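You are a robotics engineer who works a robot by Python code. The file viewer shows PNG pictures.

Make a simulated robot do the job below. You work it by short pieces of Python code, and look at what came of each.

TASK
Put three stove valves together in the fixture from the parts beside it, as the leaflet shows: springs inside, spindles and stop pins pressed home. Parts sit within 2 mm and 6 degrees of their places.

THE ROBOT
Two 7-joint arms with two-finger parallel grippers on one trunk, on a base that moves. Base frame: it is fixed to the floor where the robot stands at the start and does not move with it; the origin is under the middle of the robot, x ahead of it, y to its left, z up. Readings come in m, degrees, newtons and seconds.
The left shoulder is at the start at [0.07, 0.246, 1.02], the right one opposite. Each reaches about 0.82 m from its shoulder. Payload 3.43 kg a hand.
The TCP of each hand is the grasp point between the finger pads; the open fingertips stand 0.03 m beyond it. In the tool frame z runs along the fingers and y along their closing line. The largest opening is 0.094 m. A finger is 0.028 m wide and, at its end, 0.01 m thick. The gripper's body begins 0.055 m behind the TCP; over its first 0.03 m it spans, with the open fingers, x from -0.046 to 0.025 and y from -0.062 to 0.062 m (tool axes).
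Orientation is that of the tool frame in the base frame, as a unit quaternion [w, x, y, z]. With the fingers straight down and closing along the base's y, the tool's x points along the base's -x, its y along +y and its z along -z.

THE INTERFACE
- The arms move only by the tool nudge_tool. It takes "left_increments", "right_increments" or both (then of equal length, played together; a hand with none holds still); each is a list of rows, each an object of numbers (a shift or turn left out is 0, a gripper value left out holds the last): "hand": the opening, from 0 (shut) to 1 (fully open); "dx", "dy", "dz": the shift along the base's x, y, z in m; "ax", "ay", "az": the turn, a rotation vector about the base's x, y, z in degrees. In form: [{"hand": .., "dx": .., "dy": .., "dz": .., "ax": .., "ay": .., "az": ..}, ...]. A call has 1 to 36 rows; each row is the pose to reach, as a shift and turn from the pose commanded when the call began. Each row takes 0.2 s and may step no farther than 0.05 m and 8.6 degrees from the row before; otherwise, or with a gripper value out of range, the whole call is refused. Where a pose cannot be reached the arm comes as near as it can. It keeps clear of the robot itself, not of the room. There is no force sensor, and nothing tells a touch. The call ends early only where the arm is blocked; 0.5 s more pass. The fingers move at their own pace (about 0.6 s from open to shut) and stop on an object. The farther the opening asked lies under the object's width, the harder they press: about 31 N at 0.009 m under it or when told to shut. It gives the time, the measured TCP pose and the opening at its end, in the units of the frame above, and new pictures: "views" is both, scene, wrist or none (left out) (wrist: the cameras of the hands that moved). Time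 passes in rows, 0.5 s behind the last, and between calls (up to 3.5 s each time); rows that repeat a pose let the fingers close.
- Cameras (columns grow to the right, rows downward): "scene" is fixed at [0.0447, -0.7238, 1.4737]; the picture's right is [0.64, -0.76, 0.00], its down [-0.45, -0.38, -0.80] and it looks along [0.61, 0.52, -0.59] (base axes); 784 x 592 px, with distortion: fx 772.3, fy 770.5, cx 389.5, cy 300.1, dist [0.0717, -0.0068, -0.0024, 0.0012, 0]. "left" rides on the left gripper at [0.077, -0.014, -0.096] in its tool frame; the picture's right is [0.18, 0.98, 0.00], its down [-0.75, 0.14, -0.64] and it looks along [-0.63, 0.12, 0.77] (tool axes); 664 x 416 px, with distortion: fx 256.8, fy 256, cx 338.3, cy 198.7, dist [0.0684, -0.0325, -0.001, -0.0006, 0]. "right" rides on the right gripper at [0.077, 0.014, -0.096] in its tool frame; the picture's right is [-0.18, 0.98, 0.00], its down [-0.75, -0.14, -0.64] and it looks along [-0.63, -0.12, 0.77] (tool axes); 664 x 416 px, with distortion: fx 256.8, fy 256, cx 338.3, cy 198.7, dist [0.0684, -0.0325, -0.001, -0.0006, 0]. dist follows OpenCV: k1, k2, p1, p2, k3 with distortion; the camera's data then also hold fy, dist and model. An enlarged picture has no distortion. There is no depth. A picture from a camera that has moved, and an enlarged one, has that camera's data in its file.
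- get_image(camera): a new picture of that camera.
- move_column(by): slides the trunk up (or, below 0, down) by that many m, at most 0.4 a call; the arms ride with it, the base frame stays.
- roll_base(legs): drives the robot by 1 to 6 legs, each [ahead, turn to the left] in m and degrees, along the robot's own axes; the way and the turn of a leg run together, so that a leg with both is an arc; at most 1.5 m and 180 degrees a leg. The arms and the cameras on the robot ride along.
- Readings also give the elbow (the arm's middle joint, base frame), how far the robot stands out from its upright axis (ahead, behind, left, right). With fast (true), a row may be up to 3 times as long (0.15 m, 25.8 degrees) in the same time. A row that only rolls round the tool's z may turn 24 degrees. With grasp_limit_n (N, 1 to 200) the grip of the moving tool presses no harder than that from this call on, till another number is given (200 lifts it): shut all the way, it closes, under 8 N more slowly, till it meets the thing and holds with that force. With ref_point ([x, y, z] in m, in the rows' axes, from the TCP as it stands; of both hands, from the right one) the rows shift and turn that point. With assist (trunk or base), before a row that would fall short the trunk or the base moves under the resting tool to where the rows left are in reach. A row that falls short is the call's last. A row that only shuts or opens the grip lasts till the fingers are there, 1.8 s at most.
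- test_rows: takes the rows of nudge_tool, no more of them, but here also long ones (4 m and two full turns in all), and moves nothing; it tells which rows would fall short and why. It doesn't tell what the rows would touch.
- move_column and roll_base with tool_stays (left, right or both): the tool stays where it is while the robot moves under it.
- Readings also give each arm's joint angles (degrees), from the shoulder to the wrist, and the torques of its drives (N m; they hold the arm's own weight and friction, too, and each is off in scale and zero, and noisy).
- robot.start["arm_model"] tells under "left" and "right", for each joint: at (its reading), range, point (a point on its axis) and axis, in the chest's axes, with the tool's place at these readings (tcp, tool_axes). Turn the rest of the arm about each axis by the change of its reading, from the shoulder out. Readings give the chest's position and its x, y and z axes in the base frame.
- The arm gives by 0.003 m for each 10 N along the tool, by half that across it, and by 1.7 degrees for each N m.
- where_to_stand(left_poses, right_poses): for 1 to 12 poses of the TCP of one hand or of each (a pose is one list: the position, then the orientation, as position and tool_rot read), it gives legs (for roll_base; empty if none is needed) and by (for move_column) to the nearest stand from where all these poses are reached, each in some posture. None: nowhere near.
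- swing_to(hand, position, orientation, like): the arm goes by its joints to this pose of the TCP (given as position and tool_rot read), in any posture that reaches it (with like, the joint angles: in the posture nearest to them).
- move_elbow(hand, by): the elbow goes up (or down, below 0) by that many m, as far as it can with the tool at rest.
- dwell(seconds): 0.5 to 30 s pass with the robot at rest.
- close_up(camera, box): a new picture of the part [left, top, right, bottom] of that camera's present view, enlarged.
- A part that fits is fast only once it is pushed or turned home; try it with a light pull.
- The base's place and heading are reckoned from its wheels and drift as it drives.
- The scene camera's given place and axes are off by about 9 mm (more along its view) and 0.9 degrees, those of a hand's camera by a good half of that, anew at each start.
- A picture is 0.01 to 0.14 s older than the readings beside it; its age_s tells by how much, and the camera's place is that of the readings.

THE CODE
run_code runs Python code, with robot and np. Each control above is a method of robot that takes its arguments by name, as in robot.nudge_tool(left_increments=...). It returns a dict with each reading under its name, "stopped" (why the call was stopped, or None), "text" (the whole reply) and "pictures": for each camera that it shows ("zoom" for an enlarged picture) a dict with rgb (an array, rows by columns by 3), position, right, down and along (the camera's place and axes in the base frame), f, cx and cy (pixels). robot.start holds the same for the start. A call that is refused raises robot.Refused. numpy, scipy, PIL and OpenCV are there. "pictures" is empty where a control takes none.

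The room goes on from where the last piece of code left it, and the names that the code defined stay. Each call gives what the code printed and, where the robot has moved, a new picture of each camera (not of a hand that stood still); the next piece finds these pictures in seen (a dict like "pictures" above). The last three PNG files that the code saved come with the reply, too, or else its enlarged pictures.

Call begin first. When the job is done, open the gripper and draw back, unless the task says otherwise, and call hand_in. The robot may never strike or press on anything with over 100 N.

Request:
begin()

```text
The code runs in /workdir/runs/start0.
clock: 0.0
left_position: [0.5081, 0.2567, 1.1156]
left_tool_rot: [0.0, -0.001, 1.0, 0.0]
left_width: 0.0941
left_joint angles: [163.9, 12.7, 12.5, 77.9, 18.8, -107.5, 43.6]
left_joint torques: [11.26, -2.44, 2.61, -7.03, 0.0, -0.08, -0.01]
left_elbow: [0.1786, 0.3059, 1.285]
right_position: [0.3878, -0.1707, 1.1086]
right_tool_rot: [0.0, -0.001, 1.0, 0.001]
right_width: 0.0941
right_joint angles: [169.6, 34.1, 43.4, 104.8, 4.8, -111.9, 80.3]
right_joint torques: [8.0, -3.17, 4.59, -6.2, 0.02, -0.07, -0.06]
right_elbow: [0.1364, -0.3926, 1.2642]
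trunk travel left (down, up): [-0.6, 0.24]
robot x, y, heading: [0.0024, -0.0032, -0.0]
stands out: [0.569, 0.272, 0.366, 0.47]
chest position: [0.0008, -0.0003, 1.0201]
chest axes: [[1.0, 0.0, -0.0001], [0.0, 1.0, 0.0], [0.0001, 0.0, 1.0]]
at 0 s; pictures: scene, right, left
```

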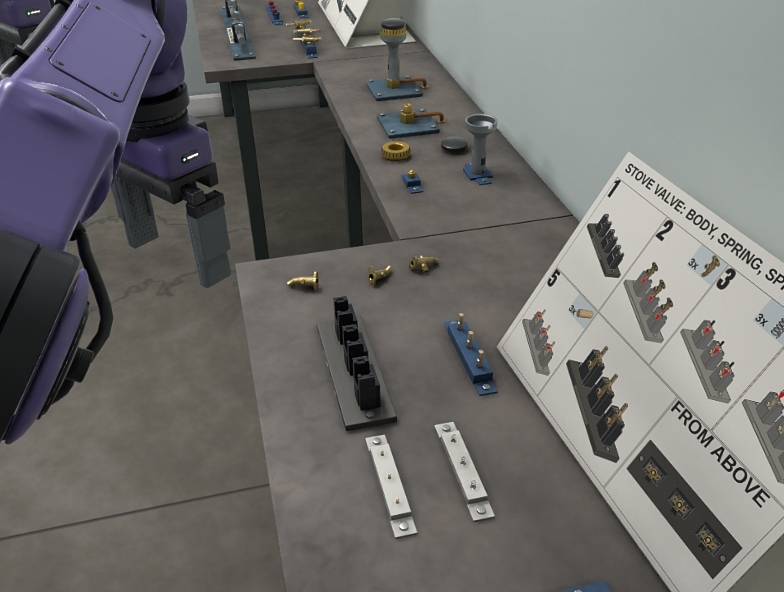

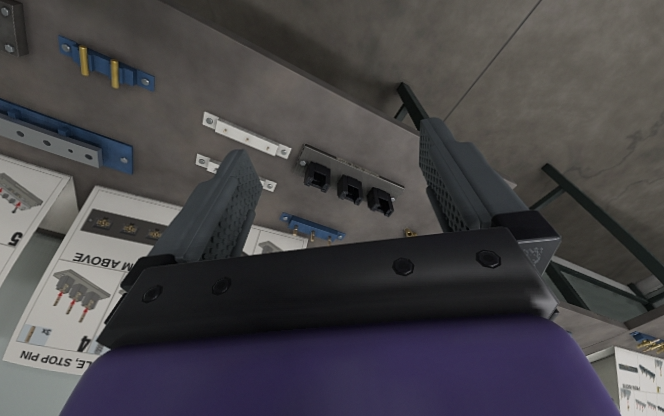

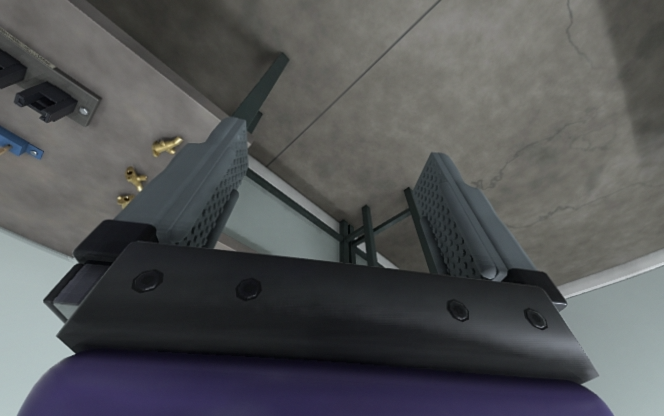

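```python
print(robot.start.keys())
print(robot.start['arm_model'])
for k,v in robot.start['pictures'].items():
    print(k,{a:b for a,b in v.items() if a!='rgb'})
r=robot.close_up(camera='scene',box=[490,140,784,400]);print(r['text'])
r=robot.close_up(camera='scene',box=[540,330,784,592])
r=robot.close_up(camera='scene',box=[270,240,530,550])
```

```text
dict_keys(['stopped', 'text', 'clock', 'left_position', 'left_tool_rot', 'left_width', 'left_joint angles', 'left_joint torques', 'left_elbow', 'right_position', 'right_tool_rot', 'right_width', 'right_joint angles', 'right_joint torques', 'right_elbow', 'trunk travel left (down, up)', 'robot x, y, heading', 'stands out', 'chest position', 'chest axes', 'pictures', 'arm_model'])
{'left': {'at': [163.9, 12.73, 12.52, 77.93, 18.85, -107.53, 43.57], 'range': [[-66.0, 170.0], [-23.0, 147.0], [-147.0, 147.0], [2.0, 144.0], [-164.0, 164.0], [-164.0, 164.0], [-172.0, 172.0]], 'point': [[0.0699, 0.1771, 0.0001], [0.0699, 0.2463, 0.0001], [0.0934, 0.2654, 0.0815], [0.1764, 0.3038, 0.2648], [0.2839, 0.2943, 0.2908], [0.5083, 0.2578, 0.2854], [0.5084, 0.2578, 0.2304]], 'axis': [[0.0, -1.0, 0.0], [-0.9608, 0.0, 0.2771], [-0.2703, -0.2203, -0.9372], [0.1486, 0.9523, -0.2667], [-0.9867, 0.1607, 0.0237], [-0.597, -0.6274, 0.5], [-0.0006, 0.0002, 1.0]], 'slides': [False, False, False, False, False, False, False], 'tcp': [0.5084, 0.2577, 0.0954], 'tool_axes': [[-1.0, -0.0002, -0.0006], [-0.0002, 1.0, -0.0002], [0.0006, -0.0002, -1.0]]}, 'right': {'at': [169.6, 34.1, 43.37, 104.84, 4.83, -111.87, 80.3], 'range': [[-66.0, 170.0], [-23.0, 147.0], [-147.0, 147.0], [2.0, 144.0], [-164.0, 164.0], [-164.0, 164.0], [-172.0, 172.0]], 'point': [[0.0699, -0.1771, 0.0001], [0.0699, -0.2463, 0.0001], [0.0829, -0.295, 0.0708], [0.1364, -0.3918, 0.2432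], [0.2237, -0.3293, 0.2717], [0.3875, -0.1716, 0.2787], [0.3875, -0.1716, 0.2237]], 'axis': [[0.0, -1.0, 0.0], [0.9836, 0.0, -0.1804], [0.1494, -0.5607, 0.8144], [-0.6019, 0.6019, 0.5248], [0.72, 0.6932, 0.0307], [0.8543, -0.1437, -0.4995], [0.001, 0.0012, -1.0]], 'slides': [False, False, False, False, False, False, False], 'tcp': [0.3877, -0.1714, 0.0887], 'tool_axes': [[-1.0, -0.0018, -0.001], [-0.0018, 1.0, 0.0012], [0.001, 0.0012, -1.0]]}}
scene {'position': array([ 0.0447, -0.7238,  1.4737]), 'right': array([ 0.6444, -0.7647,  0.    ]), 'down': array([-0.4547, -0.3832, -0.804 ]), 'along': array([ 0.6148,  0.5181, -0.5947]), 'f': 772.3, 'cx': 389.5, 'cy': 300.1, 'fy': 770.5, 'dist': array([ 0.0717, -0.0068, -0.0024,  0.0012,  0.    ]), 'model': 'radial', 'age_s': 0.098}
right {'position': array([ 0.3117, -0.1576,  1.2065]), 'right': array([0.1824, 0.9832, 0.0026]), 'down': array([ 0.7539, -0.1415,  0.6415]), 'along': array([ 0.6312, -0.115 , -0.767 ]), 'f': 256.8, 'cx': 338.3, 'cy': 198.7, 'fy': 256.0, 'dist': array([ 0.0684, -0.0325, -0.001 , -0.0006,  0.    ]), 'model': 'radial', 'age_s': 0.108}
left {'position': array([0.4322, 0.2439, 1.2114]), 'right': array([-1.825e-01,  9.832e-01, -6.000e-04]), 'down': array([0.7538, 0.1402, 0.642 ]), 'along': array([ 0.6313,  0.1168, -0.7667]), 'f': 256.8, 'cx': 338.3, 'cy': 198.7, 'fy': 256.0, 'dist': array([ 0.0684, -0.0325, -0.001 , -0.0006,  0.    ]), 'model': 'radial', 'age_s': 0.112}
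2.28 times; it has an f, cx and cy of its own
at 0 s; pictures: 002_zoom.png, 003_zoom.png, 004_zoom.png
```

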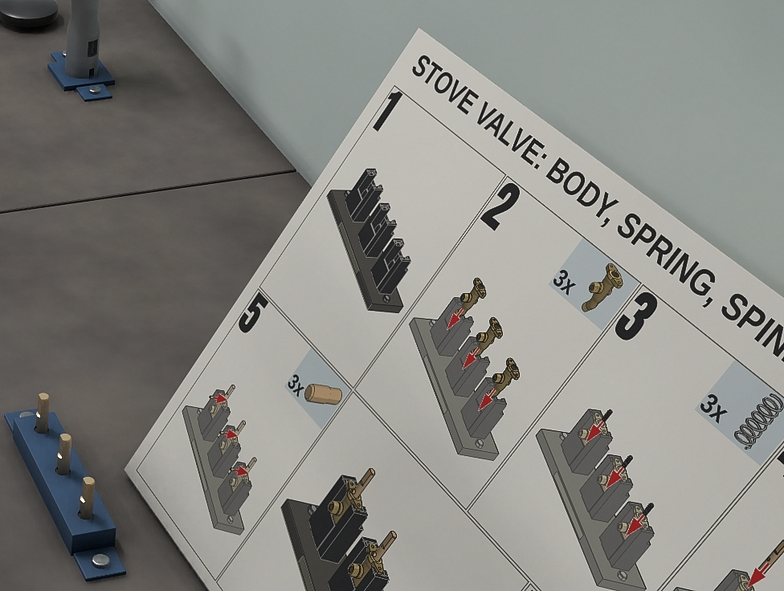

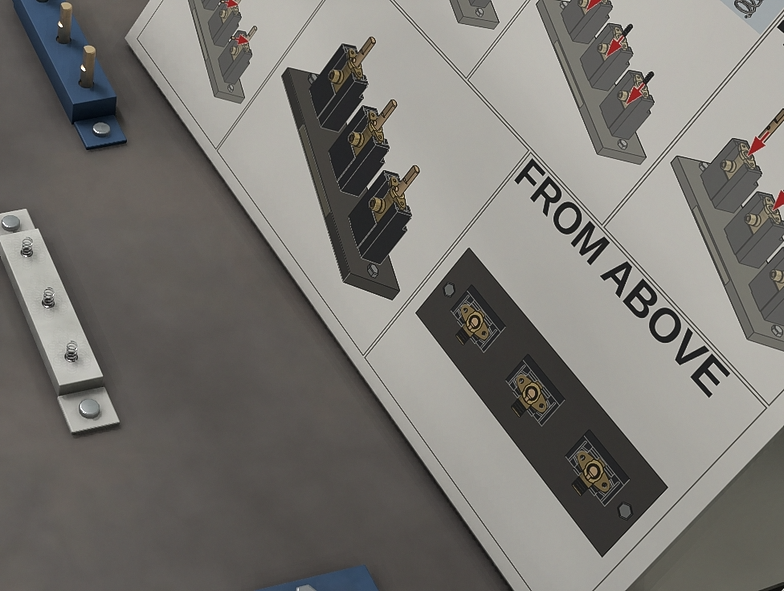

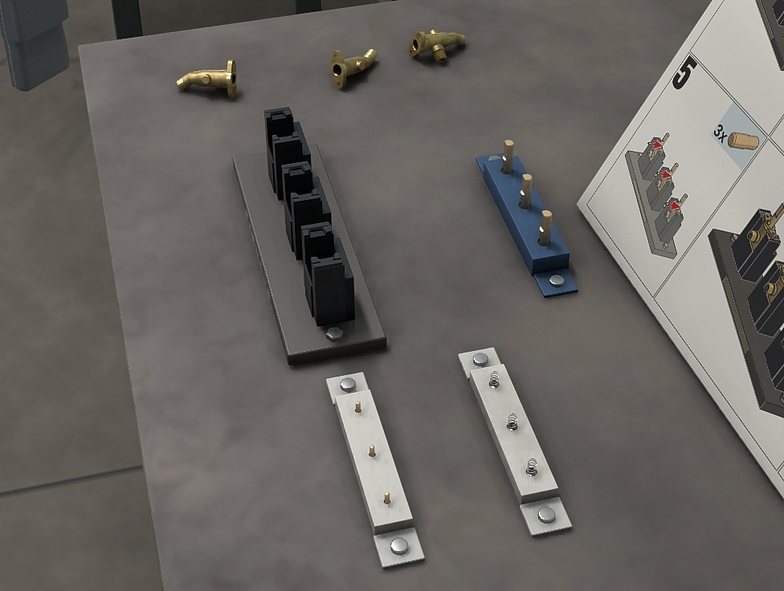

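```python
import time,os
r=robot.close_up(camera='scene',box=[610,240,740,350])
r=robot.close_up(camera='scene',box=[500,280,630,400])
r=robot.close_up(camera='scene',box=[550,340,690,470])
print(os.listdir('.'))
```

```text
['now.json', '.link', '.new', '.mark', '.shown', 'printed.txt', 'pics']
at 0 s; pictures: 005_zoom.png, 006_zoom.png, 007_zoom.png
```

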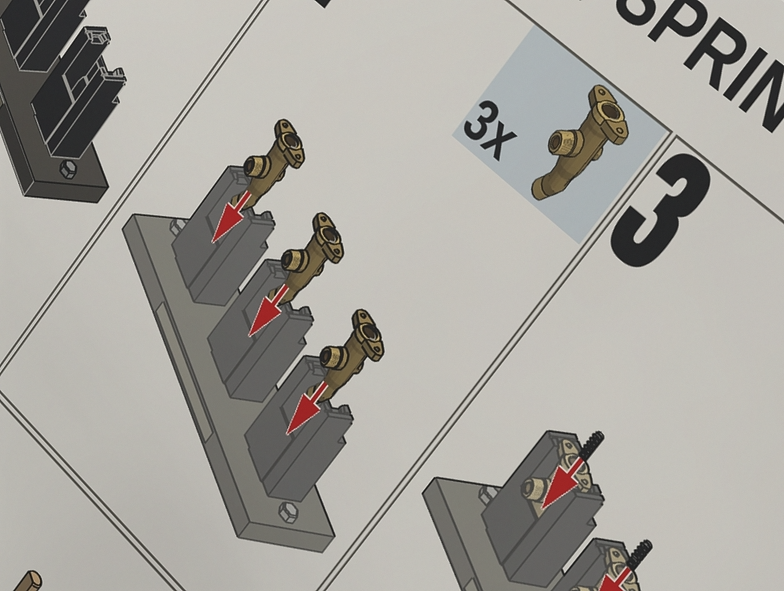

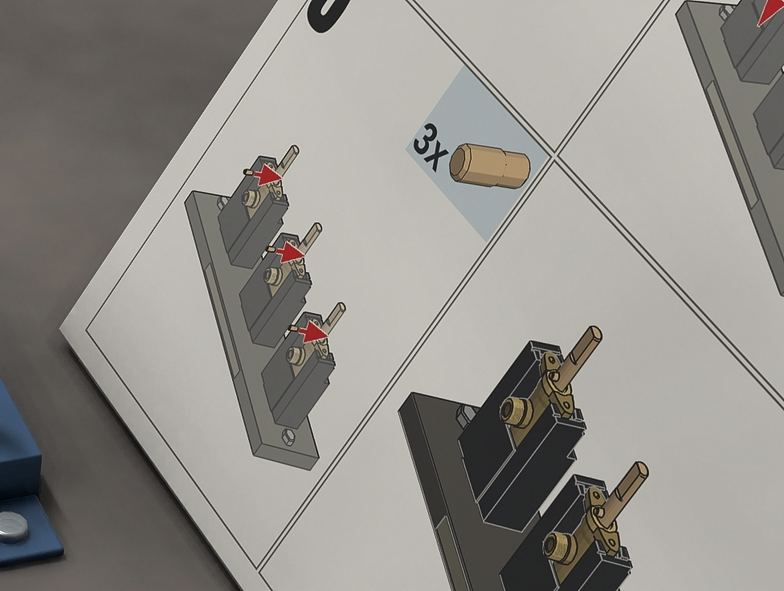

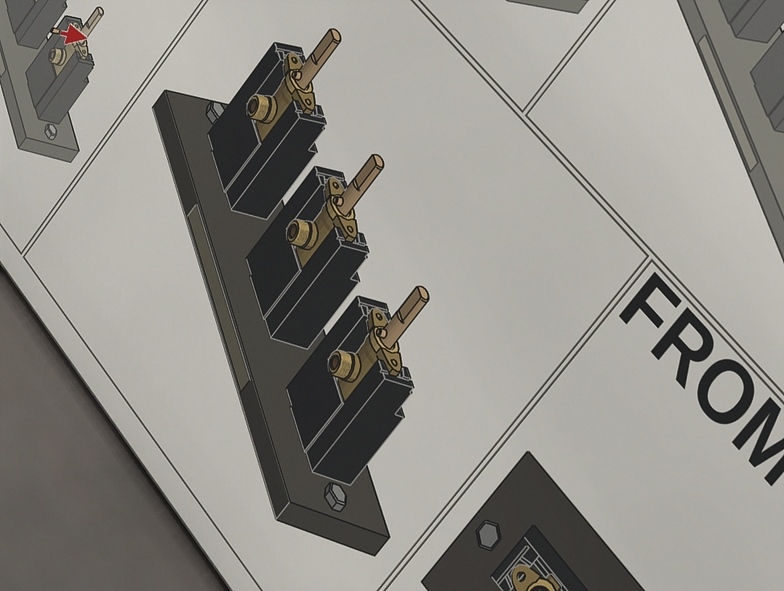

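```python
r=robot.close_up(camera='scene',box=[625,440,765,570])
r=robot.close_up(camera='scene',box=[275,240,445,310])
r=robot.close_up(camera='scene',box=[300,285,430,435])
```

```text
at 0 s; pictures: 008_zoom.png, 009_zoom.png, 010_zoom.png
```

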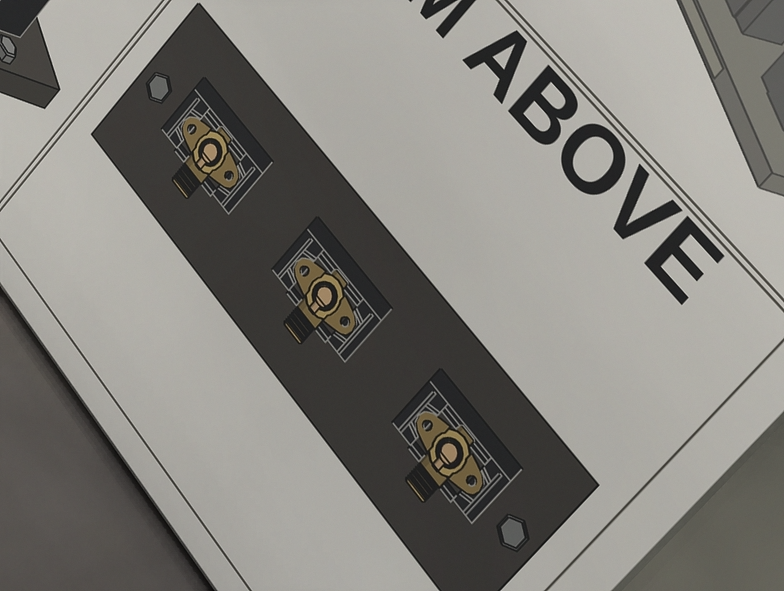

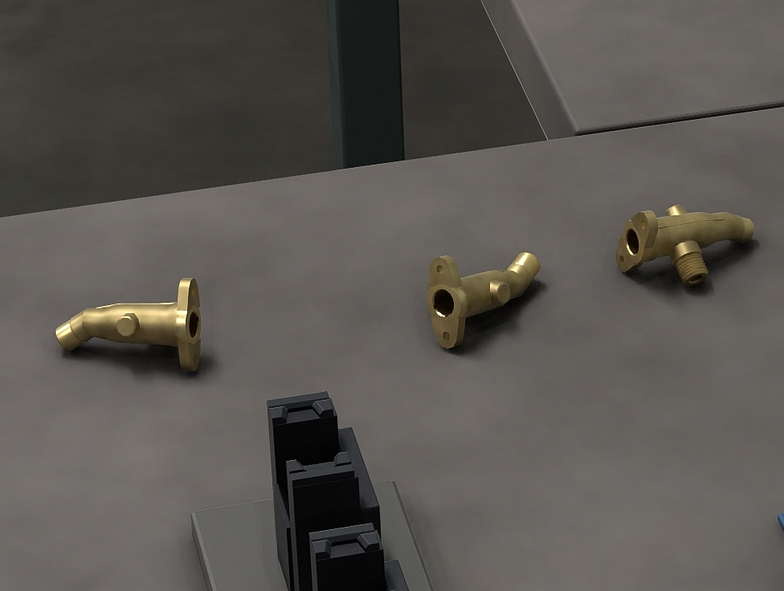

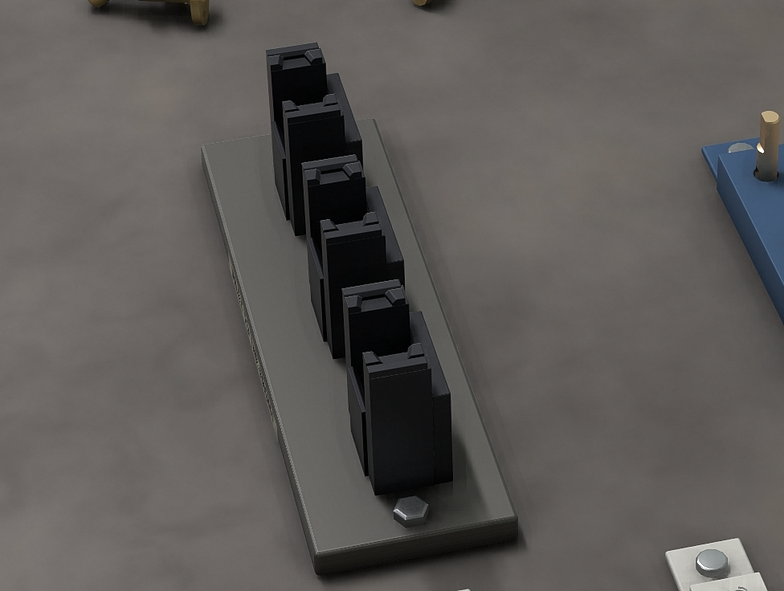

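```python
import cv2, json, pickle
from PIL import Image, ImageDraw
from scipy.spatial.transform import Rotation as Rot
from scipy.optimize import least_squares
np.set_printoptions(precision=4,suppress=True,linewidth=160)
def camR(p): return np.array([p['right'],p['down'],p['along']]).T
def Kof(p): return np.array([[p['f'],0,p['cx']],[0,p.get('fy',p['f']),p['cy']],[0,0,1.]])
def Dof(p):
    d=p.get('dist',None)
    return np.zeros(5) if d is None else np.array(d,float)
def ray(p,uv):
    n=cv2.undistortPoints(np.array([[uv]],float),Kof(p),Dof(p))[0,0]
    d=camR(p)@np.array([n[0],n[1],1.]); return np.array(p['position']),d/np.linalg.norm(d)
def proj(p,P):
    P=np.atleast_2d(np.array(P,float)); c=(P-p['position'])@camR(p)
    uv,_=cv2.projectPoints(c,np.zeros(3),np.zeros(3),Kof(p),Dof(p)); return uv[:,0,:]
def tri(obs):
    A=np.zeros((3,3));b=np.zeros(3);rs=[]
    for p,uv in obs:
        o,d=ray(p,uv);M=np.eye(3)-np.outer(d,d);A+=M;b+=M@o;rs.append((o,M))
    P=np.linalg.solve(A,b); return P,[round(float(np.linalg.norm(M@(P-o))),5) for o,M in rs]
def onz(p,uv,z):
    o,d=ray(p,uv); return o+d*(z-o[2])/d[2]
S0=robot.start['pictures']
zr=robot.close_up(camera='right',box=[180,90,430,250])['pictures']['zoom']
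print({a:b for a,b in zr.items() if a!='rgb'},zr['rgb'].shape)
zs=robot.close_up(camera='scene',box=[270,240,530,550])['pictures']['zoom']
print({a:b for a,b in zs.items() if a!='rgb'},zs['rgb'].shape)
z2=robot.close_up(camera='right',box=[0,150,280,400])['pictures']['zoom']
print(open('now.json').read()[:600]); print(os.listdir('pics'))
```

```text
{'position': array([ 0.3117, -0.1576,  1.2065]), 'right': array([0.1824, 0.9832, 0.0026]), 'down': array([ 0.7539, -0.1415,  0.6415]), 'along': array([ 0.6312, -0.115 , -0.767 ]), 'f': 670.9, 'cx': 415.3, 'cy': 280.9, 'age_s': 0.108} (415, 664, 3)
{'position': array([ 0.0447, -0.7238,  1.4737]), 'right': array([ 0.6444, -0.7647,  0.    ]), 'down': array([-0.4547, -0.3832, -0.804 ]), 'along': array([ 0.6148,  0.5181, -0.5947]), 'f': 1475.7, 'cx': 372.1, 'cy': 114.9, 'age_s': 0.098} (591, 784, 3)
{"scene": "pics/001_scene", "right": "pics/001_right", "left": "pics/001_left"}
['011_zoom.png', '001_scene.png', '001_right.png', '007_zoom.json', '012_zoom.json', '004_zoom.png', '013_zoom.json', '008_zoom.png', '000_scene.png', '003_zoom.json', '005_zoom.png', '000_left.json', '001_right.json', '000_left.png', '002_zoom.json', '000_scene.json', '012_zoom.png', '011_zoom.json', '007_zoom.png', '010_zoom.json', '008_zoom.json', '009_zoom.png', '000_right.png', '001_left.png', '001_left.json', '006_zoom.json', '006_zoom.png', '004_zoom.json', '010_zoom.png', '013_zoom.png', '003_zoom.png', '009_zoom.json', '002_zoom.png', '005_zoom.json', '001_scene.json', '000_right.json']
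at 0 s; pictures: 011_zoom.png, 012_zoom.png, 013_zoom.png
```

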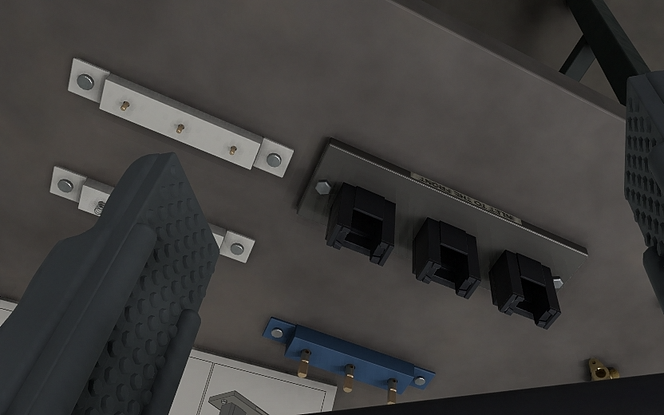

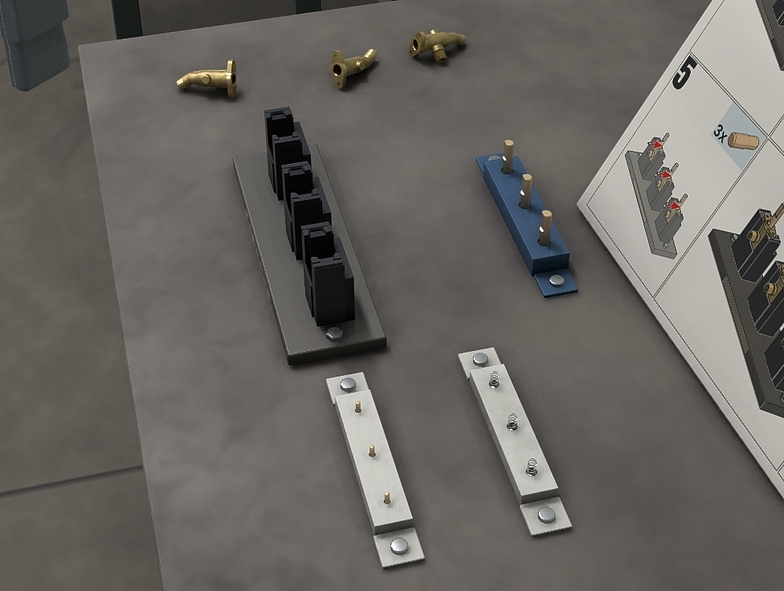

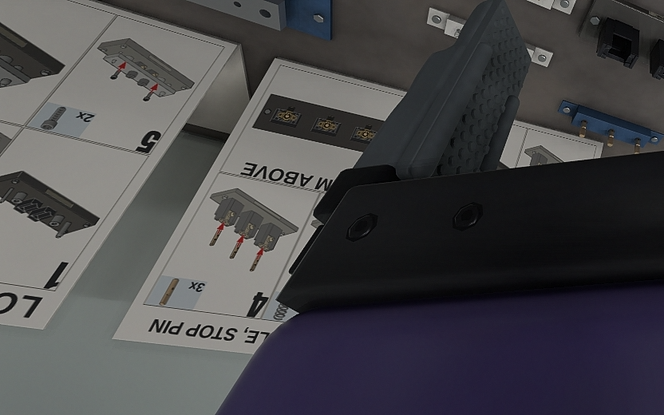

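```python
pairs={'fixbolt':((323,187),(334,333)),'pinA':((273,160),(347,384)),'pinB':((86,82),(399,546)),'sprA':((237,249),(480,358)),'sprB':((65,185),(546,515)),'spinB':((277,333),(556,280)),
'pin1':((232,152),(358,403)),'pin3':((124,107),(387,494)),'spin3':((302,375),(547,213)),'spin2':((348,390),(527,177))}
for k,(a,b) in pairs.items(): print(k,*tri([(zr,a),(zs,b)]))
for uv in [(205,80),(355,68),(438,44),(79,45),(160,590),(578,205),(780,492)]: print(uv,onz(zs,uv,0.85))
def save(img,name): Image.fromarray(np.ascontiguousarray(img)).save(name)
a=robot.close_up(camera='right',box=[30,250,140,345])['pictures']['zoom']; save(a['rgb'][::-1,::-1],'a.png')
a=robot.close_up(camera='right',box=[300,140,411,210])['pictures']['zoom']; save(a['rgb'][::-1,::-1],'b.png')
```

```text
fixbolt [ 0.5495 -0.2673  0.7972] [0.00111, 0.00111]
pinA [ 0.5264 -0.298   0.7896] [0.0008, 0.0008]
pinB [ 0.4512 -0.4001  0.789 ] [0.00089, 0.00089]
sprA [ 0.5955 -0.3495  0.7918] [0.00026, 0.00026]
sprB [ 0.5197 -0.4518  0.7914] [0.0012, 0.0012]
spinB [ 0.6855 -0.3463  0.7939] [0.00082, 0.00082]
pin1 [ 0.5106 -0.3201  0.8003] [0.00011, 0.00011]
pin3 [ 0.4676 -0.3776  0.8003] [0.0009, 0.0009]
spin3 [ 0.7022 -0.3243  0.8304] [0.00105, 0.00105]
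spin2 [ 0.726  -0.2914  0.8306] [0.00182, 0.00182]
(205, 80) [ 0.6434 -0.0589  0.85  ]
(355, 68) [ 0.7261 -0.133   0.85  ]
(438, 44) [ 0.7911 -0.1603  0.85  ]
(79, 45) [0.6143 0.0473 0.85  ]
(160, 590) [ 0.3193 -0.3551  0.85  ]
(578, 205) [ 0.7005 -0.3479  0.85  ]
(780, 492) [ 0.5722 -0.561   0.85  ]
at 0 s; pictures: a.png, b.png
```

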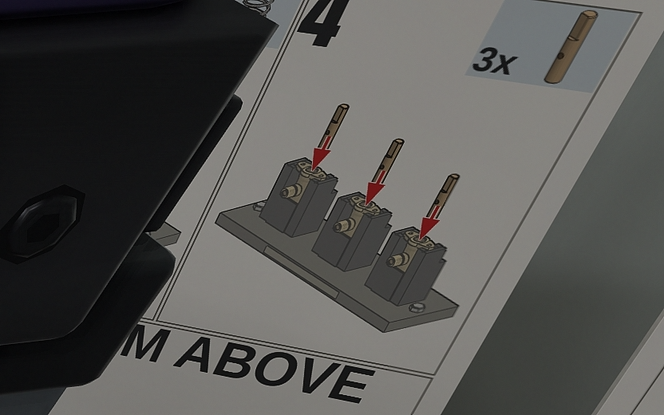

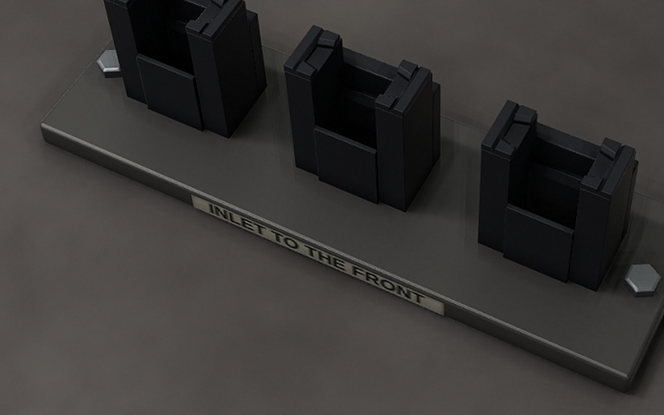

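```python
TH=np.radians(-36.4)
RW=Rot.from_euler('z',TH).as_matrix()
def toW(P): return RW.T@np.array(P)
def toB(P): return RW@np.array(P)
for k,(a,b) in pairs.items(): print(k,toW(tri([(zr,a),(zs,b)])[0]))
for n,uv,z in [('b1',(205,80),.795),('b2',(355,68),.795),('b3',(438,44),.795),('corner',(79,45),.785),('edge',(160,590),.785),('leafL',(578,205),.785),('leafR',(780,492),.785),('fx1',(233,158),.797),('fx2',(288,355),.797),('fx3',(386,338),.797)]: print(n,toW(onz(zs,uv,z)))
print('scenecam',toW(S0['scene']['position']))
print(toW(robot.start['left_position']),toW(robot.start['right_position']))
```

```text
fixbolt [0.6009 0.1109 0.7972]
pinA [0.6006 0.0725 0.7896]
pinB [ 0.6006 -0.0542  0.789 ]
sprA [0.6867 0.0721 0.7918]
sprB [ 0.6864 -0.0552  0.7914]
spinB [0.7572 0.1281 0.7939]
pin1 [0.6009 0.0454 0.8003]
pin3 [ 0.6005 -0.0264  0.8003]
spin3 [0.7577 0.1557 0.8304]
spin2 [0.7573 0.1963 0.8306]
b1 [0.5605 0.4129 0.795 ]
b2 [0.6808 0.4014 0.795 ]
b3 [0.7554 0.4194 0.795 ]
corner [0.4665 0.5025 0.785 ]
edge [ 0.4679 -0.0484  0.785 ]
leafL [0.8021 0.2078 0.785 ]
leafR [ 0.8277 -0.0658  0.785 ]
fx1 [0.5659 0.3054 0.797 ]
fx2 [0.5676 0.0978 0.797 ]
fx3 [0.6314 0.0979 0.797 ]
scenecam [ 0.4655 -0.5561  1.4737]
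[0.2566 0.5081 1.1156] [0.4134 0.0927 1.1086]
at 0 s; pictures: none, as the robot has not moved
```

```python
ST=dict(robot.start)
def upd(r):
    for k,v in r.items():
        if k not in('pictures','text'): ST[k]=v
    if r.get('stopped'): print('STOPPED:',r['stopped'])
    return r
def q2R(q): return Rot.from_quat([q[1],q[2],q[3],q[0]]).as_matrix()
def R2q(R):
    q=Rot.from_matrix(R).as_quat(); return [float(q[3]),float(q[0]),float(q[1]),float(q[2])]
def poseB(h): return np.array(ST[h+'_position'],float),q2R(ST[h+'_tool_rot'])
def pose(h):
    p,R=poseB(h); return RW.T@p,RW.T@R
def rot(ax,deg): return Rot.from_euler(ax,deg,degrees=True).as_matrix()
def mkrows(dp,rv,step=0.03,astep=6.,grip=None,hold=0):
    n=int(max(1,np.ceil(np.linalg.norm(dp)/step),np.ceil(np.linalg.norm(rv)/astep)))
    rows=[]
    for i in list(range(1,n+1))+[n]*hold:
        s=i/n; r=dict(dx=dp[0]*s,dy=dp[1]*s,dz=dp[2]*s,ax=rv[0]*s,ay=rv[1]*s,az=rv[2]*s)
        r={k:float(v) for k,v in r.items()}
        if grip is not None: r['hand']=float(grip)
        rows.append(r)
    return rows
def nudge(h,dp=(0,0,0),rv=(0,0,0),step=0.03,astep=6.,grip=None,hold=0,**kw):
    # dp, rv in the bench frame W
    dp=RW@np.array(dp,float); rv=RW@np.array(rv,float)
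    n=int(max(1,np.ceil(np.linalg.norm(dp)/step),np.ceil(np.linalg.norm(rv)/astep)))
    k=int(np.ceil(n/(35-hold)))
    for j in range(k):
        r=upd(robot.nudge_tool(**{h+'_increments':mkrows(dp/k,rv/k,step,astep,grip,hold)},**kw))
        if r['stopped']: break
    return r
def goto(h,p=None,R=None,**kw):
    p0,R0=pose(h)
    dp=np.zeros(3) if p is None else np.array(p)-p0
    rv=np.zeros(3) if R is None else Rot.from_matrix(R@R0.T).as_rotvec(degrees=True)
    return nudge(h,dp,rv,**kw)
AM=robot.start['arm_model']
def fk(h,q):
    m=AM[h];R=np.eye(3);t=np.zeros(3);pts=[]
    for i in range(7):
        a=np.array(m['axis'][i]);a=a/np.linalg.norm(a);p=np.array(m['point'][i])
        pts.append(R@p+t)
        Ri=Rot.from_rotvec(a*np.radians(q[i]-m['at'][i])).as_matrix()
        t=t+R@(p-Ri@p);R=R@Ri
    return R@np.array(m['tcp'])+t,R@np.array(m['tool_axes']).T,pts
def show(h):
    p,R=pose(h);print(h,'p',p,'x',R[:,0].round(3),'y',R[:,1].round(3),'z',R[:,2].round(3),'w',ST[h+'_width'],'q',ST[h+'_joint angles'])
r=nudge('left',rv=(0,0,-170),astep=8)
print(r['text']); show('left')
```

```text
clock: 5.0
left_position: [0.5084, 0.2575, 1.1159]
left_tool_rot: [-0.002, 0.996, 0.087, 0.0]
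left_width: 0.0941
left_joint angles: [142.1, 39.5, 60.8, 77.9, -4.9, -133.4, -87.7]
left_joint torques: [12.71, -3.79, 7.33, -4.2, -0.05, -0.01, -0.02]
left_elbow: [0.2278, 0.4092, 1.1996]
right_position: [0.388, -0.1707, 1.1085]
right_tool_rot: [0.0, -0.001, 1.0, 0.001]
right_width: 0.0941
right_joint angles: [169.6, 34.1, 43.4, 104.8, 4.9, -111.9, 80.3]
right_joint torques: [8.03, -3.06, 4.54, -6.19, 0.02, -0.05, -0.04]
right_elbow: [0.1364, -0.3926, 1.2642]
left joints allow a turn about the tool's z of: [110.0, -320.0]
trunk travel left (down, up): [-0.6, 0.24]
robot x, y, heading: [0.0024, -0.0032, -0.0]
stands out: [0.609, 0.272, 0.489, 0.47]
chest position: [0.0008, -0.0002, 1.0198]
chest axes: [[1.0, 0.0, -0.0001], [0.0, 1.0, -0.0001], [0.0001, 0.0001, 1.0]]
left p [0.2564 0.509  1.1159] x [0.69  0.724 0.   ] y [ 0.724 -0.69  -0.004] z [-0.003  0.003 -1.   ] w 0.0941 q [142.1, 39.5, 60.8, 77.9, -4.9, -133.4, -87.7]
at 5 s; pictures: scene, left
```

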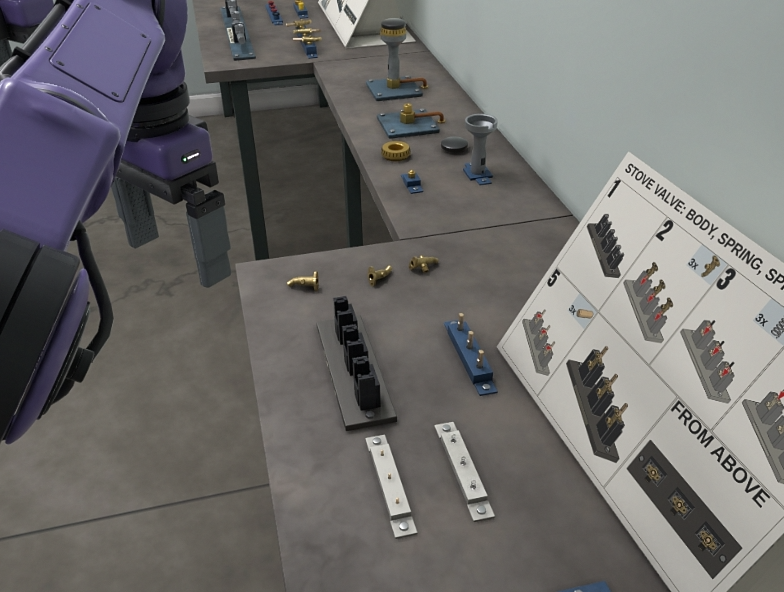

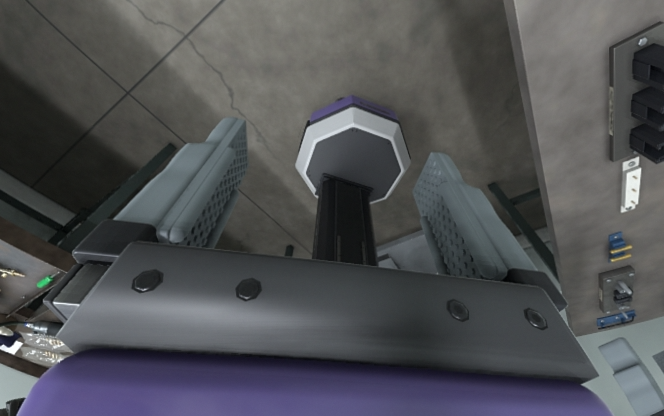

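```python
r=upd(robot.roll_base(legs=[[0,14.0],[0.255,0],[0,-50.4]]))
print(r['text']); show('left'); show('right'); print(toW(ST['chest position']))
```

```text
clock: 10.2
left_position: [0.8005, -0.0477, 1.1148]
left_tool_rot: [-0.001, 0.97, -0.243, 0.0]
left_width: 0.0941
left_joint angles: [142.2, 39.4, 60.7, 77.8, -4.9, -133.4, -87.9]
left_joint torques: [12.77, -3.9, 7.12, -4.01, -0.05, -0.05, -0.01]
left_elbow: [0.6723, 0.2439, 1.2004]
right_position: [0.4408, -0.3132, 1.1089]
right_tool_rot: [0.001, 0.325, 0.946, -0.001]
right_width: 0.0941
right_joint angles: [169.7, 34.0, 43.3, 104.7, 5.0, -112.0, 80.2]
right_joint torques: [7.75, -3.2, 4.69, -6.54, 0.06, -0.11, -0.02]
right_elbow: [0.1047, -0.3301, 1.2644]
trunk travel left (down, up): [-0.6, 0.24]
robot x, y, heading: [0.2444, 0.056, -38.1]
stands out: [0.61, 0.272, 0.489, 0.469]
chest position: [0.2411, 0.063, 1.0204]
chest axes: [[0.7871, -0.6168, -0.0001], [0.6168, 0.7871, -0.0005], [0.0004, 0.0003, 1.0]]
left p [0.6726 0.4366 1.1148] x [ 0.99   0.144 -0.   ] y [ 0.144 -0.99  -0.002] z [-0.001  0.002 -1.   ] w 0.0941 q [142.2, 39.4, 60.7, 77.8, -4.9, -133.4, -87.9]
right p [0.5407 0.0095 1.1089] x [-1.     0.027 -0.003] y [ 0.027  1.    -0.001] z [ 0.003 -0.001 -1.   ] w 0.0941 q [169.7, 34.0, 43.3, 104.7, 5.0, -112.0, 80.2]
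[0.1567 0.1938 1.0204]
at 10 s; pictures: scene, right, left
```

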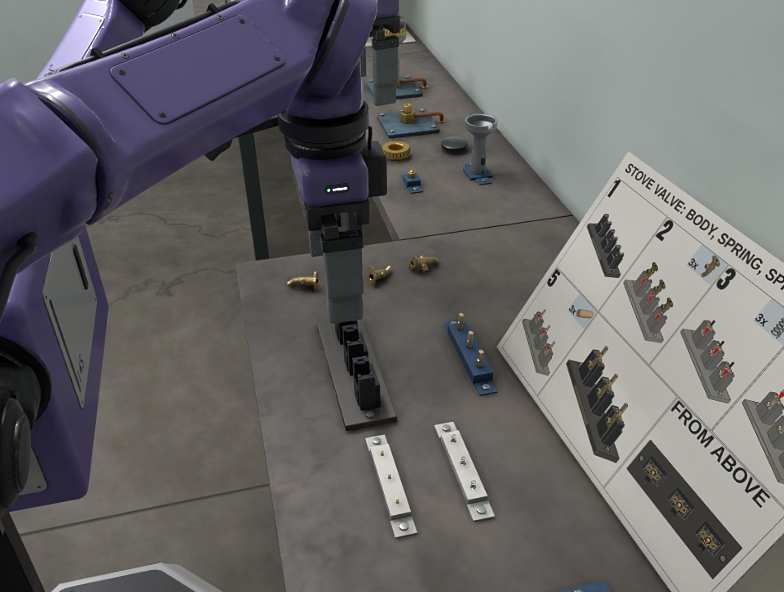

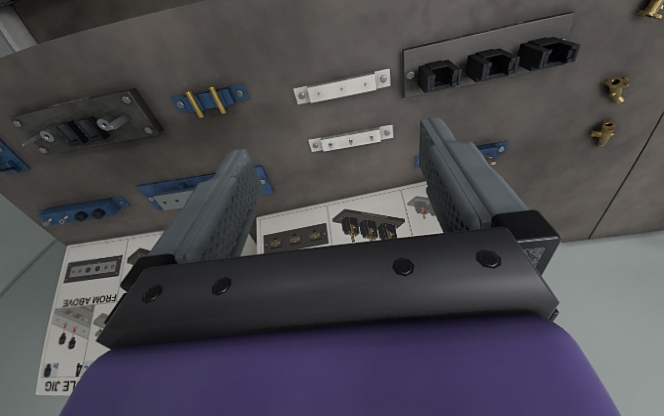

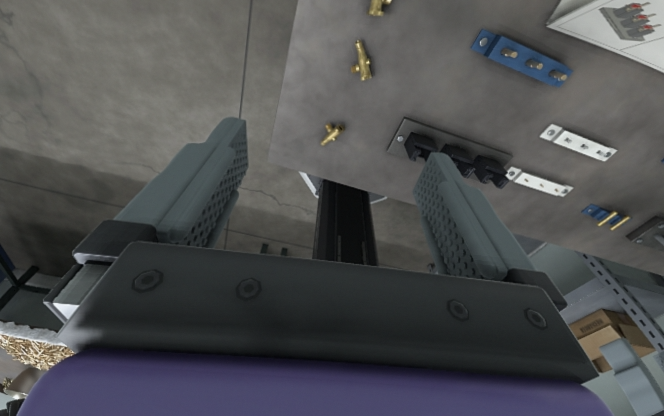

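```python
SZ={'scene':(784,592),'left':(664,416),'right':(664,416)}
def Wpic(p):
    q=dict(p)
    for k in('position','right','down','along'): q[k]=RW.T@np.array(p[k],float)
    return q
def full(cam):
    r=robot.get_image(camera=cam); return Wpic(r['pictures'][cam])
def zoom(cam,uv,fac=6.):
    W,H=SZ[cam];w,h=W/fac,H/fac
    l=min(max(uv[0]-w/2,0),W-w);t=min(max(uv[1]-h/2,0),H-h)
    r=robot.close_up(camera=cam,box=[int(round(l)),int(round(t)),int(round(l+w)),int(round(t+h))])
    return Wpic(r['pictures']['zoom'])
def zat(cam,P,fac=6.):
    f=full(cam); return zoom(cam,proj(f,P)[0],fac)
def enh(img,g=0.6):
    return (255*(img/255.)**g).astype(np.uint8)
a=zoom('scene',(340,260),4); save(enh(a['rgb']),'a.png')
a=zoom('scene',(470,345),6); save(enh(a['rgb']),'b.png')
a=zoom('scene',(425,475),6); save(a['rgb'],'c.png')
```

```text
at 10 s; pictures: a.png, b.png, c.png
```

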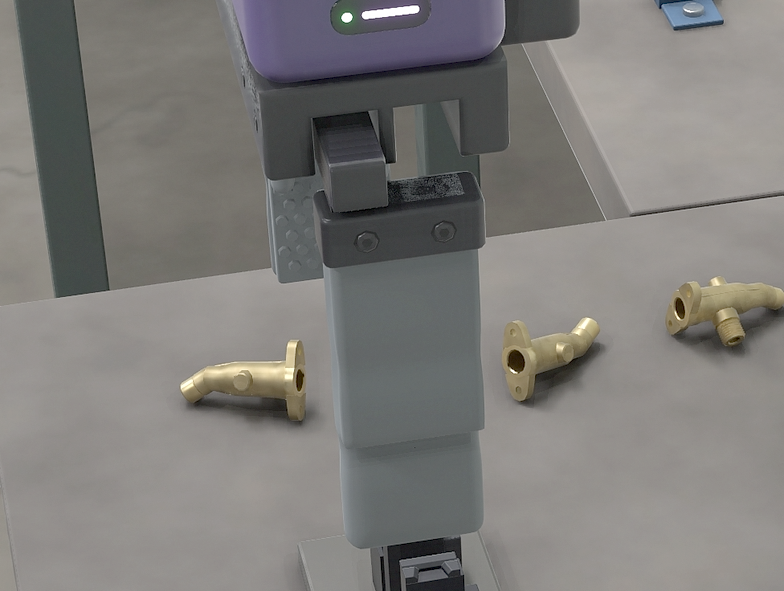

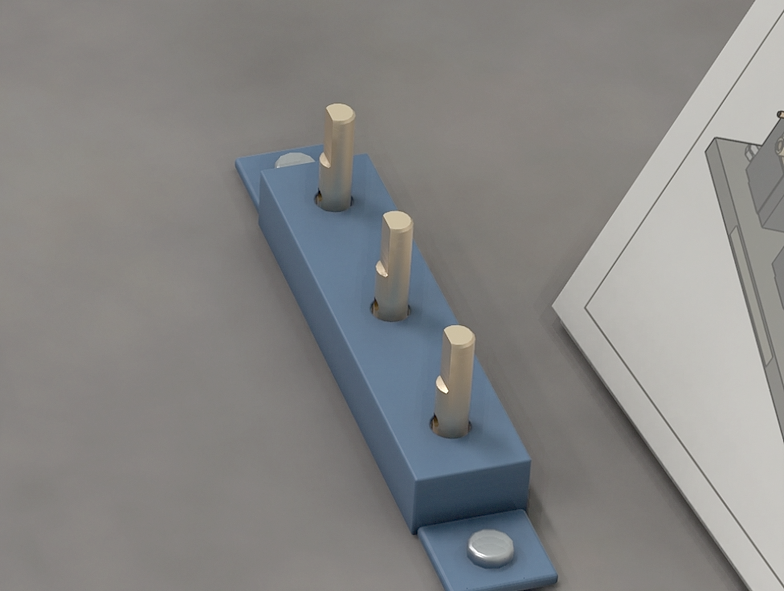

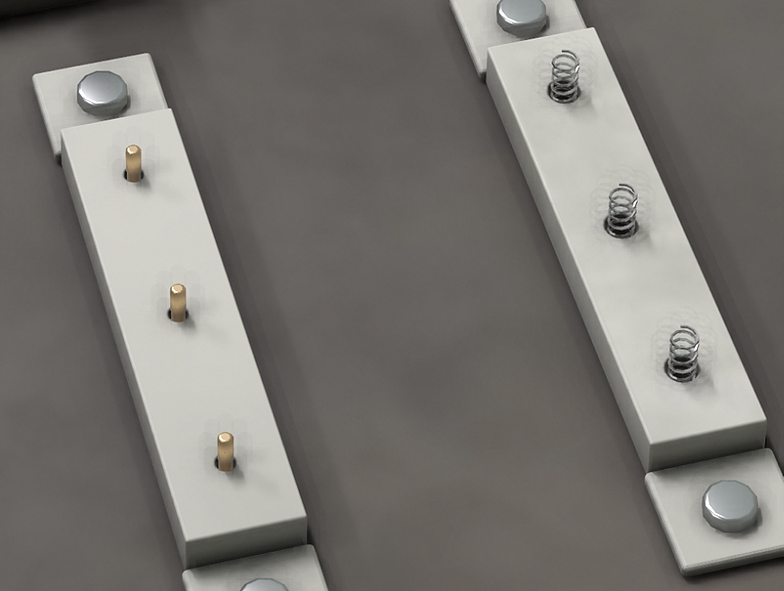

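```python
R0=np.array([[-1,0,0],[0,1,0],[0,0,-1.]])
def ori(yaw=0,pitch=0,roll=0):
    # fingers down, leaned by pitch toward heading yaw; roll about the tool's z (0: camera on the near/lower side, 180: far/upper side)
    return rot('z',yaw)@rot('y',-pitch)@R0@rot('z',roll)
def chestW(dz=0):
    return toW(ST['chest position'])+[0,0,dz],RW.T@np.array(ST['chest axes']).T
def fkW(h,q,dz=0):
    c,C=chestW(dz);p,R,pts=fk(h,q);return c+C@p,C@R,[c+C@x for x in pts]
def ik(h,p,R,q0=None,dz=0,wq=2e-4):
    rg=np.array(AM[h]['range']);q0=np.array(ST[h+'_joint angles'] if q0 is None else q0,float)
    q0=np.clip(q0,rg[:,0]+3.1,rg[:,1]-3.1)
    def f(q):
        a,B,_=fkW(h,q,dz);return np.r_[(a-p)*10,Rot.from_matrix(B@R.T).as_rotvec(),(q-q0)*wq]
    s=least_squares(f,q0,bounds=(rg[:,0]+3,rg[:,1]-3),x_scale=30,max_nfev=60)
    return s.x,np.linalg.norm(s.fun[:3])/10,np.degrees(np.linalg.norm(s.fun[3:6]))
def test(h,p,R):
    p0,Rc=pose(h);dp=RW@(np.array(p)-p0);rv=RW@Rot.from_matrix(R@Rc.T).as_rotvec(degrees=True)
    rows=mkrows(dp,rv,0.1,20)
    return robot.test_rows(**{h+'_increments':rows})
for h in('left','right'):
    print(fkW(h,ST[h+'_joint angles'])[0],pose(h)[0])
t=test('left',[0.62,0.35,0.95],ori(0,30,180));print(t)
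for dz in(0,0.1,0.2):
  for h,p,R in [('left',[0.6,0.2,0.88],ori(0,0,180)),('left',[0.757,0.16,0.86],ori(0,0,180)),('left',[0.57,0.2,0.85],ori(0,90,180)),('left',[0.58,0.2,0.87],ori(0,45,180)),('left',[0.6,0.0,0.83],ori(0,-45,180)),('left',[0.6,0.0,0.83],ori(0,0,180)),('right',[0.6,0.0,0.83],ori(0,0,0)),('right',[0.6,0.2,0.88],ori(0,0,0))]:
    q,e,a=ik(h,np.array(p),R,dz=dz);print(dz,h,p,q.round(0),round(e,4),round(a,1),fkW(h,q,dz)[2][3])
```

```text
[0.6728 0.4369 1.1161] [0.6726 0.4366 1.1148]
[0.5392 0.011  1.11  ] [0.5407 0.0095 1.1089]
{'stopped': None, 'text': 'every row is in reach', 'every row is in reach': '', 'pictures': {}}
0 left [0.6, 0.2, 0.88] [120.  20.  67. 102. -39. -88. -80.] 0.0 0.0 [0.4859 0.5056 1.1491]
0 left [0.757, 0.16, 0.86] [ 107.   -4.   61.   49.  -28.  -96. -104.] 0.0 0.0 [0.5112 0.3851 1.0908]
0 left [0.57, 0.2, 0.85] [ 119.  -13.   44.  128.  -88. -147.   36.] 0.0 0.0 [0.4841 0.3436 1.1351]
0 left [0.58, 0.2, 0.87] [ 114.   21.   70.  130.  -91. -102.  -33.] 0.0 0.0 [0.4961 0.5094 1.1244]
0 left [0.6, 0.0, 0.83] [  85.  -20.   90.   33.  -14. -122.  -77.] 0.0125 13.3 [0.4909 0.3034 0.9978]
0 left [0.6, 0.0, 0.83] [109. -20.  66.  60. -33. -89. -80.] 0.0 0.0 [0.4828 0.306  1.0932]
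0 right [0.6, 0.0, 0.83] [137.  36.  37. 116. -43. -69.  71.] 0.0 0.0 [ 0.4    -0.2158  1.1819]
0 right [0.6, 0.2, 0.88] [138.   2.  48.  97. -18. -69.  78.] 0.0 0.0 [ 0.4295 -0.0464  1.2217]
0.1 left [0.6, 0.2, 0.88] [108.  19.  64. 102. -54. -79. -79.] 0.0 0.0 [0.5088 0.4984 1.1939]
0.1 left [0.757, 0.16, 0.86] [  98.   -6.   56.   47.  -35.  -85. -109.] 0.0 0.0 [0.5175 0.3767 1.1418]
0.1 left [0.57, 0.2, 0.85] [ 100.  -20.   32.  115.  -89. -154.   46.] 0.0 0.0 [0.4973 0.3163 1.1423]
0.1 left [0.58, 0.2, 0.87] [ 100.   17.   61.  126. -108. -101.  -26.] 0.0 0.0 [0.5177 0.4896 1.1579]
0.1 left [0.6, 0.0, 0.83] [  74.  -20.   90.   32.  -31. -110.  -88.] 0.015 16.3 [0.4818 0.3036 1.0486]
0.1 left [0.6, 0.0, 0.83] [ 90. -20.  70.  56. -53. -87. -79.] 0.0 0.0 [0.4925 0.3051 1.1103]
0.1 right [0.6, 0.0, 0.83] [123.  32.  34. 113. -58. -56.  73.] 0.0 0.0 [ 0.4418 -0.2018  1.2368]
0.1 right [0.6, 0.2, 0.88] [127.  -3.  43.  97. -30. -56.  78.] 0.0 0.0 [ 0.4626 -0.0254  1.2776]
0.2 left [0.6, 0.2, 0.88] [ 96.  16.  59.  96. -68. -71. -80.] 0.0 0.0 [0.5211 0.4823 1.2335]
0.2 left [0.757, 0.16, 0.86] [  84.  -13.   50.   32.  -36.  -77. -117.] 0.0 0.0 [0.5057 0.3451 1.1741]
0.2 left [0.57, 0.2, 0.85] [  74.  -10.   31.   96. -113. -155.   34.] 0.0 0.0 [0.4964 0.3659 1.1176]
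0.2 left [0.58, 0.2, 0.87] [  89.   11.   52.  116. -122.  -96.  -22.] 0.0 0.0 [0.5228 0.4636 1.1973]
0.2 left [0.6, 0.0, 0.83] [  64.  -20.   90.   29.  -48.  -95. -100.] 0.0208 22.3 [0.4647 0.3041 1.1043]
0.2 left [0.6, 0.0, 0.83] [ 63. -20.  89.  46. -88. -92. -82.] 0.0017 1.8 [0.4621 0.3042 1.0992]
0.2 right [0.6, 0.0, 0.83] [109.  24.  29. 104. -67. -42.  73.] 0.0 0.0 [ 0.4802 -0.1653  1.2866]
0.2 right [0.6, 0.2, 0.88] [115.  -9.  37.  91. -39. -46.  78.] 0.0 0.0 [0.4882 0.0015 1.3167]
at 10 s; pictures: scene
```

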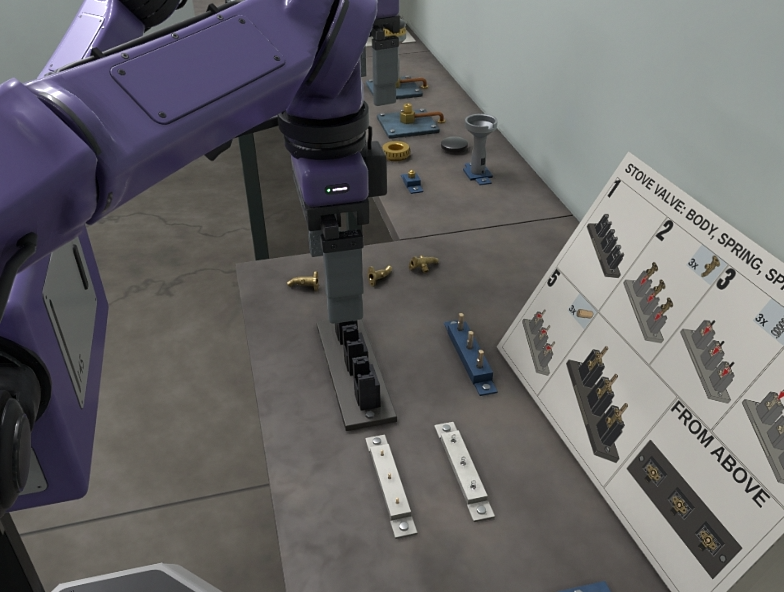

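```python
CMD={h:pose(h) for h in('left','right')}
def nudge(h,dp=(0,0,0),rv=(0,0,0),step=0.03,astep=6.,grip=None,hold=0,**kw):
    dpw=np.array(dp,float);rvw=np.array(rv,float)
    dp=RW@dpw; rv=RW@rvw
    n=int(max(1,np.ceil(np.linalg.norm(dp)/step),np.ceil(np.linalg.norm(rv)/astep)))
    k=int(np.ceil(n/(35-hold)))
    for j in range(k):
        r=upd(robot.nudge_tool(**{h+'_increments':mkrows(dp/k,rv/k,step,astep,grip,hold)},**kw))
        if r['stopped']: print(r['text']); CMD[h]=pose(h); return r
    CMD[h]=(CMD[h][0]+dpw,Rot.from_rotvec(rvw,degrees=True).as_matrix()@CMD[h][1])
    e=pose(h)[0]-CMD[h][0];ea=Rot.from_matrix(pose(h)[1]@CMD[h][1].T).as_rotvec(degrees=True)
    if np.linalg.norm(e)>0.004 or np.linalg.norm(ea)>1.5: print('  ',h,'off command by',e*1000,ea)
    return r
def goto(h,p=None,R=None,**kw):
    p0,Rc=CMD[h]
    dp=np.zeros(3) if p is None else np.array(p)-p0
    rv=np.zeros(3) if R is None else Rot.from_matrix(R@Rc.T).as_rotvec(degrees=True)
    return nudge(h,dp,rv,**kw)
def sync(h): CMD[h]=pose(h)
VIEWS=[]
def grab(h,tag='',mosaic=True):
    f=full(h);v=dict(h=h,tag=tag,full=f,meas=pose(h),cmd=CMD[h],q=list(ST[h+'_joint angles']),chest=chestW(),tiles=[])
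    if mosaic:
        for cy in(69,200):
            for cx in(111,332,553): v['tiles'].append(zoom(h,(cx,cy),3))
    VIEWS.append(v);return v
def sheet(imgs,name,cols=2,g=1.0):
    H=max(i.shape[0] for i in imgs);W=max(i.shape[1] for i in imgs);rows=(len(imgs)+cols-1)//cols
    S=np.zeros((rows*H,cols*W,3),np.uint8)
    for k,i in enumerate(imgs): S[(k//cols)*H:(k//cols)*H+i.shape[0],(k%cols)*W:(k%cols)*W+i.shape[1]]=i
    save(enh(S,g),name)
def look(h,T,R,d,ox=0.0,**kw):
    p=np.array(T)-d*R[:,2]-ox*R[:,0]; assert p[2]>0.86,p
    return goto(h,p,R,**kw)
grab('right');grab('left')
goto('left',[0.62,0.5,1.08])
FX=np.array([0.60,0.2,0.85])
look('right',FX,ori(0,0,0),0.12,0.02);show('right')
v=grab('right');print(v['full']['position'],v['cmd'][0],v['meas'][0])
a=zat('right',FX,2.5);save(enh(a['rgb']),'a.png')
```

```text
right p [0.6172 0.199  0.9689] x [-1.    -0.001  0.001] y [-0.001  1.     0.004] z [-0.001  0.004 -1.   ] w 0.0941 q [137.5, 6.4, 57.6, 87.3, -13.1, -89.4, 84.2]
[0.5419 0.215  1.0665] [0.62 0.2  0.97] [0.6172 0.199  0.9689]
at 14 s; pictures: scene, right, left, a.png
```

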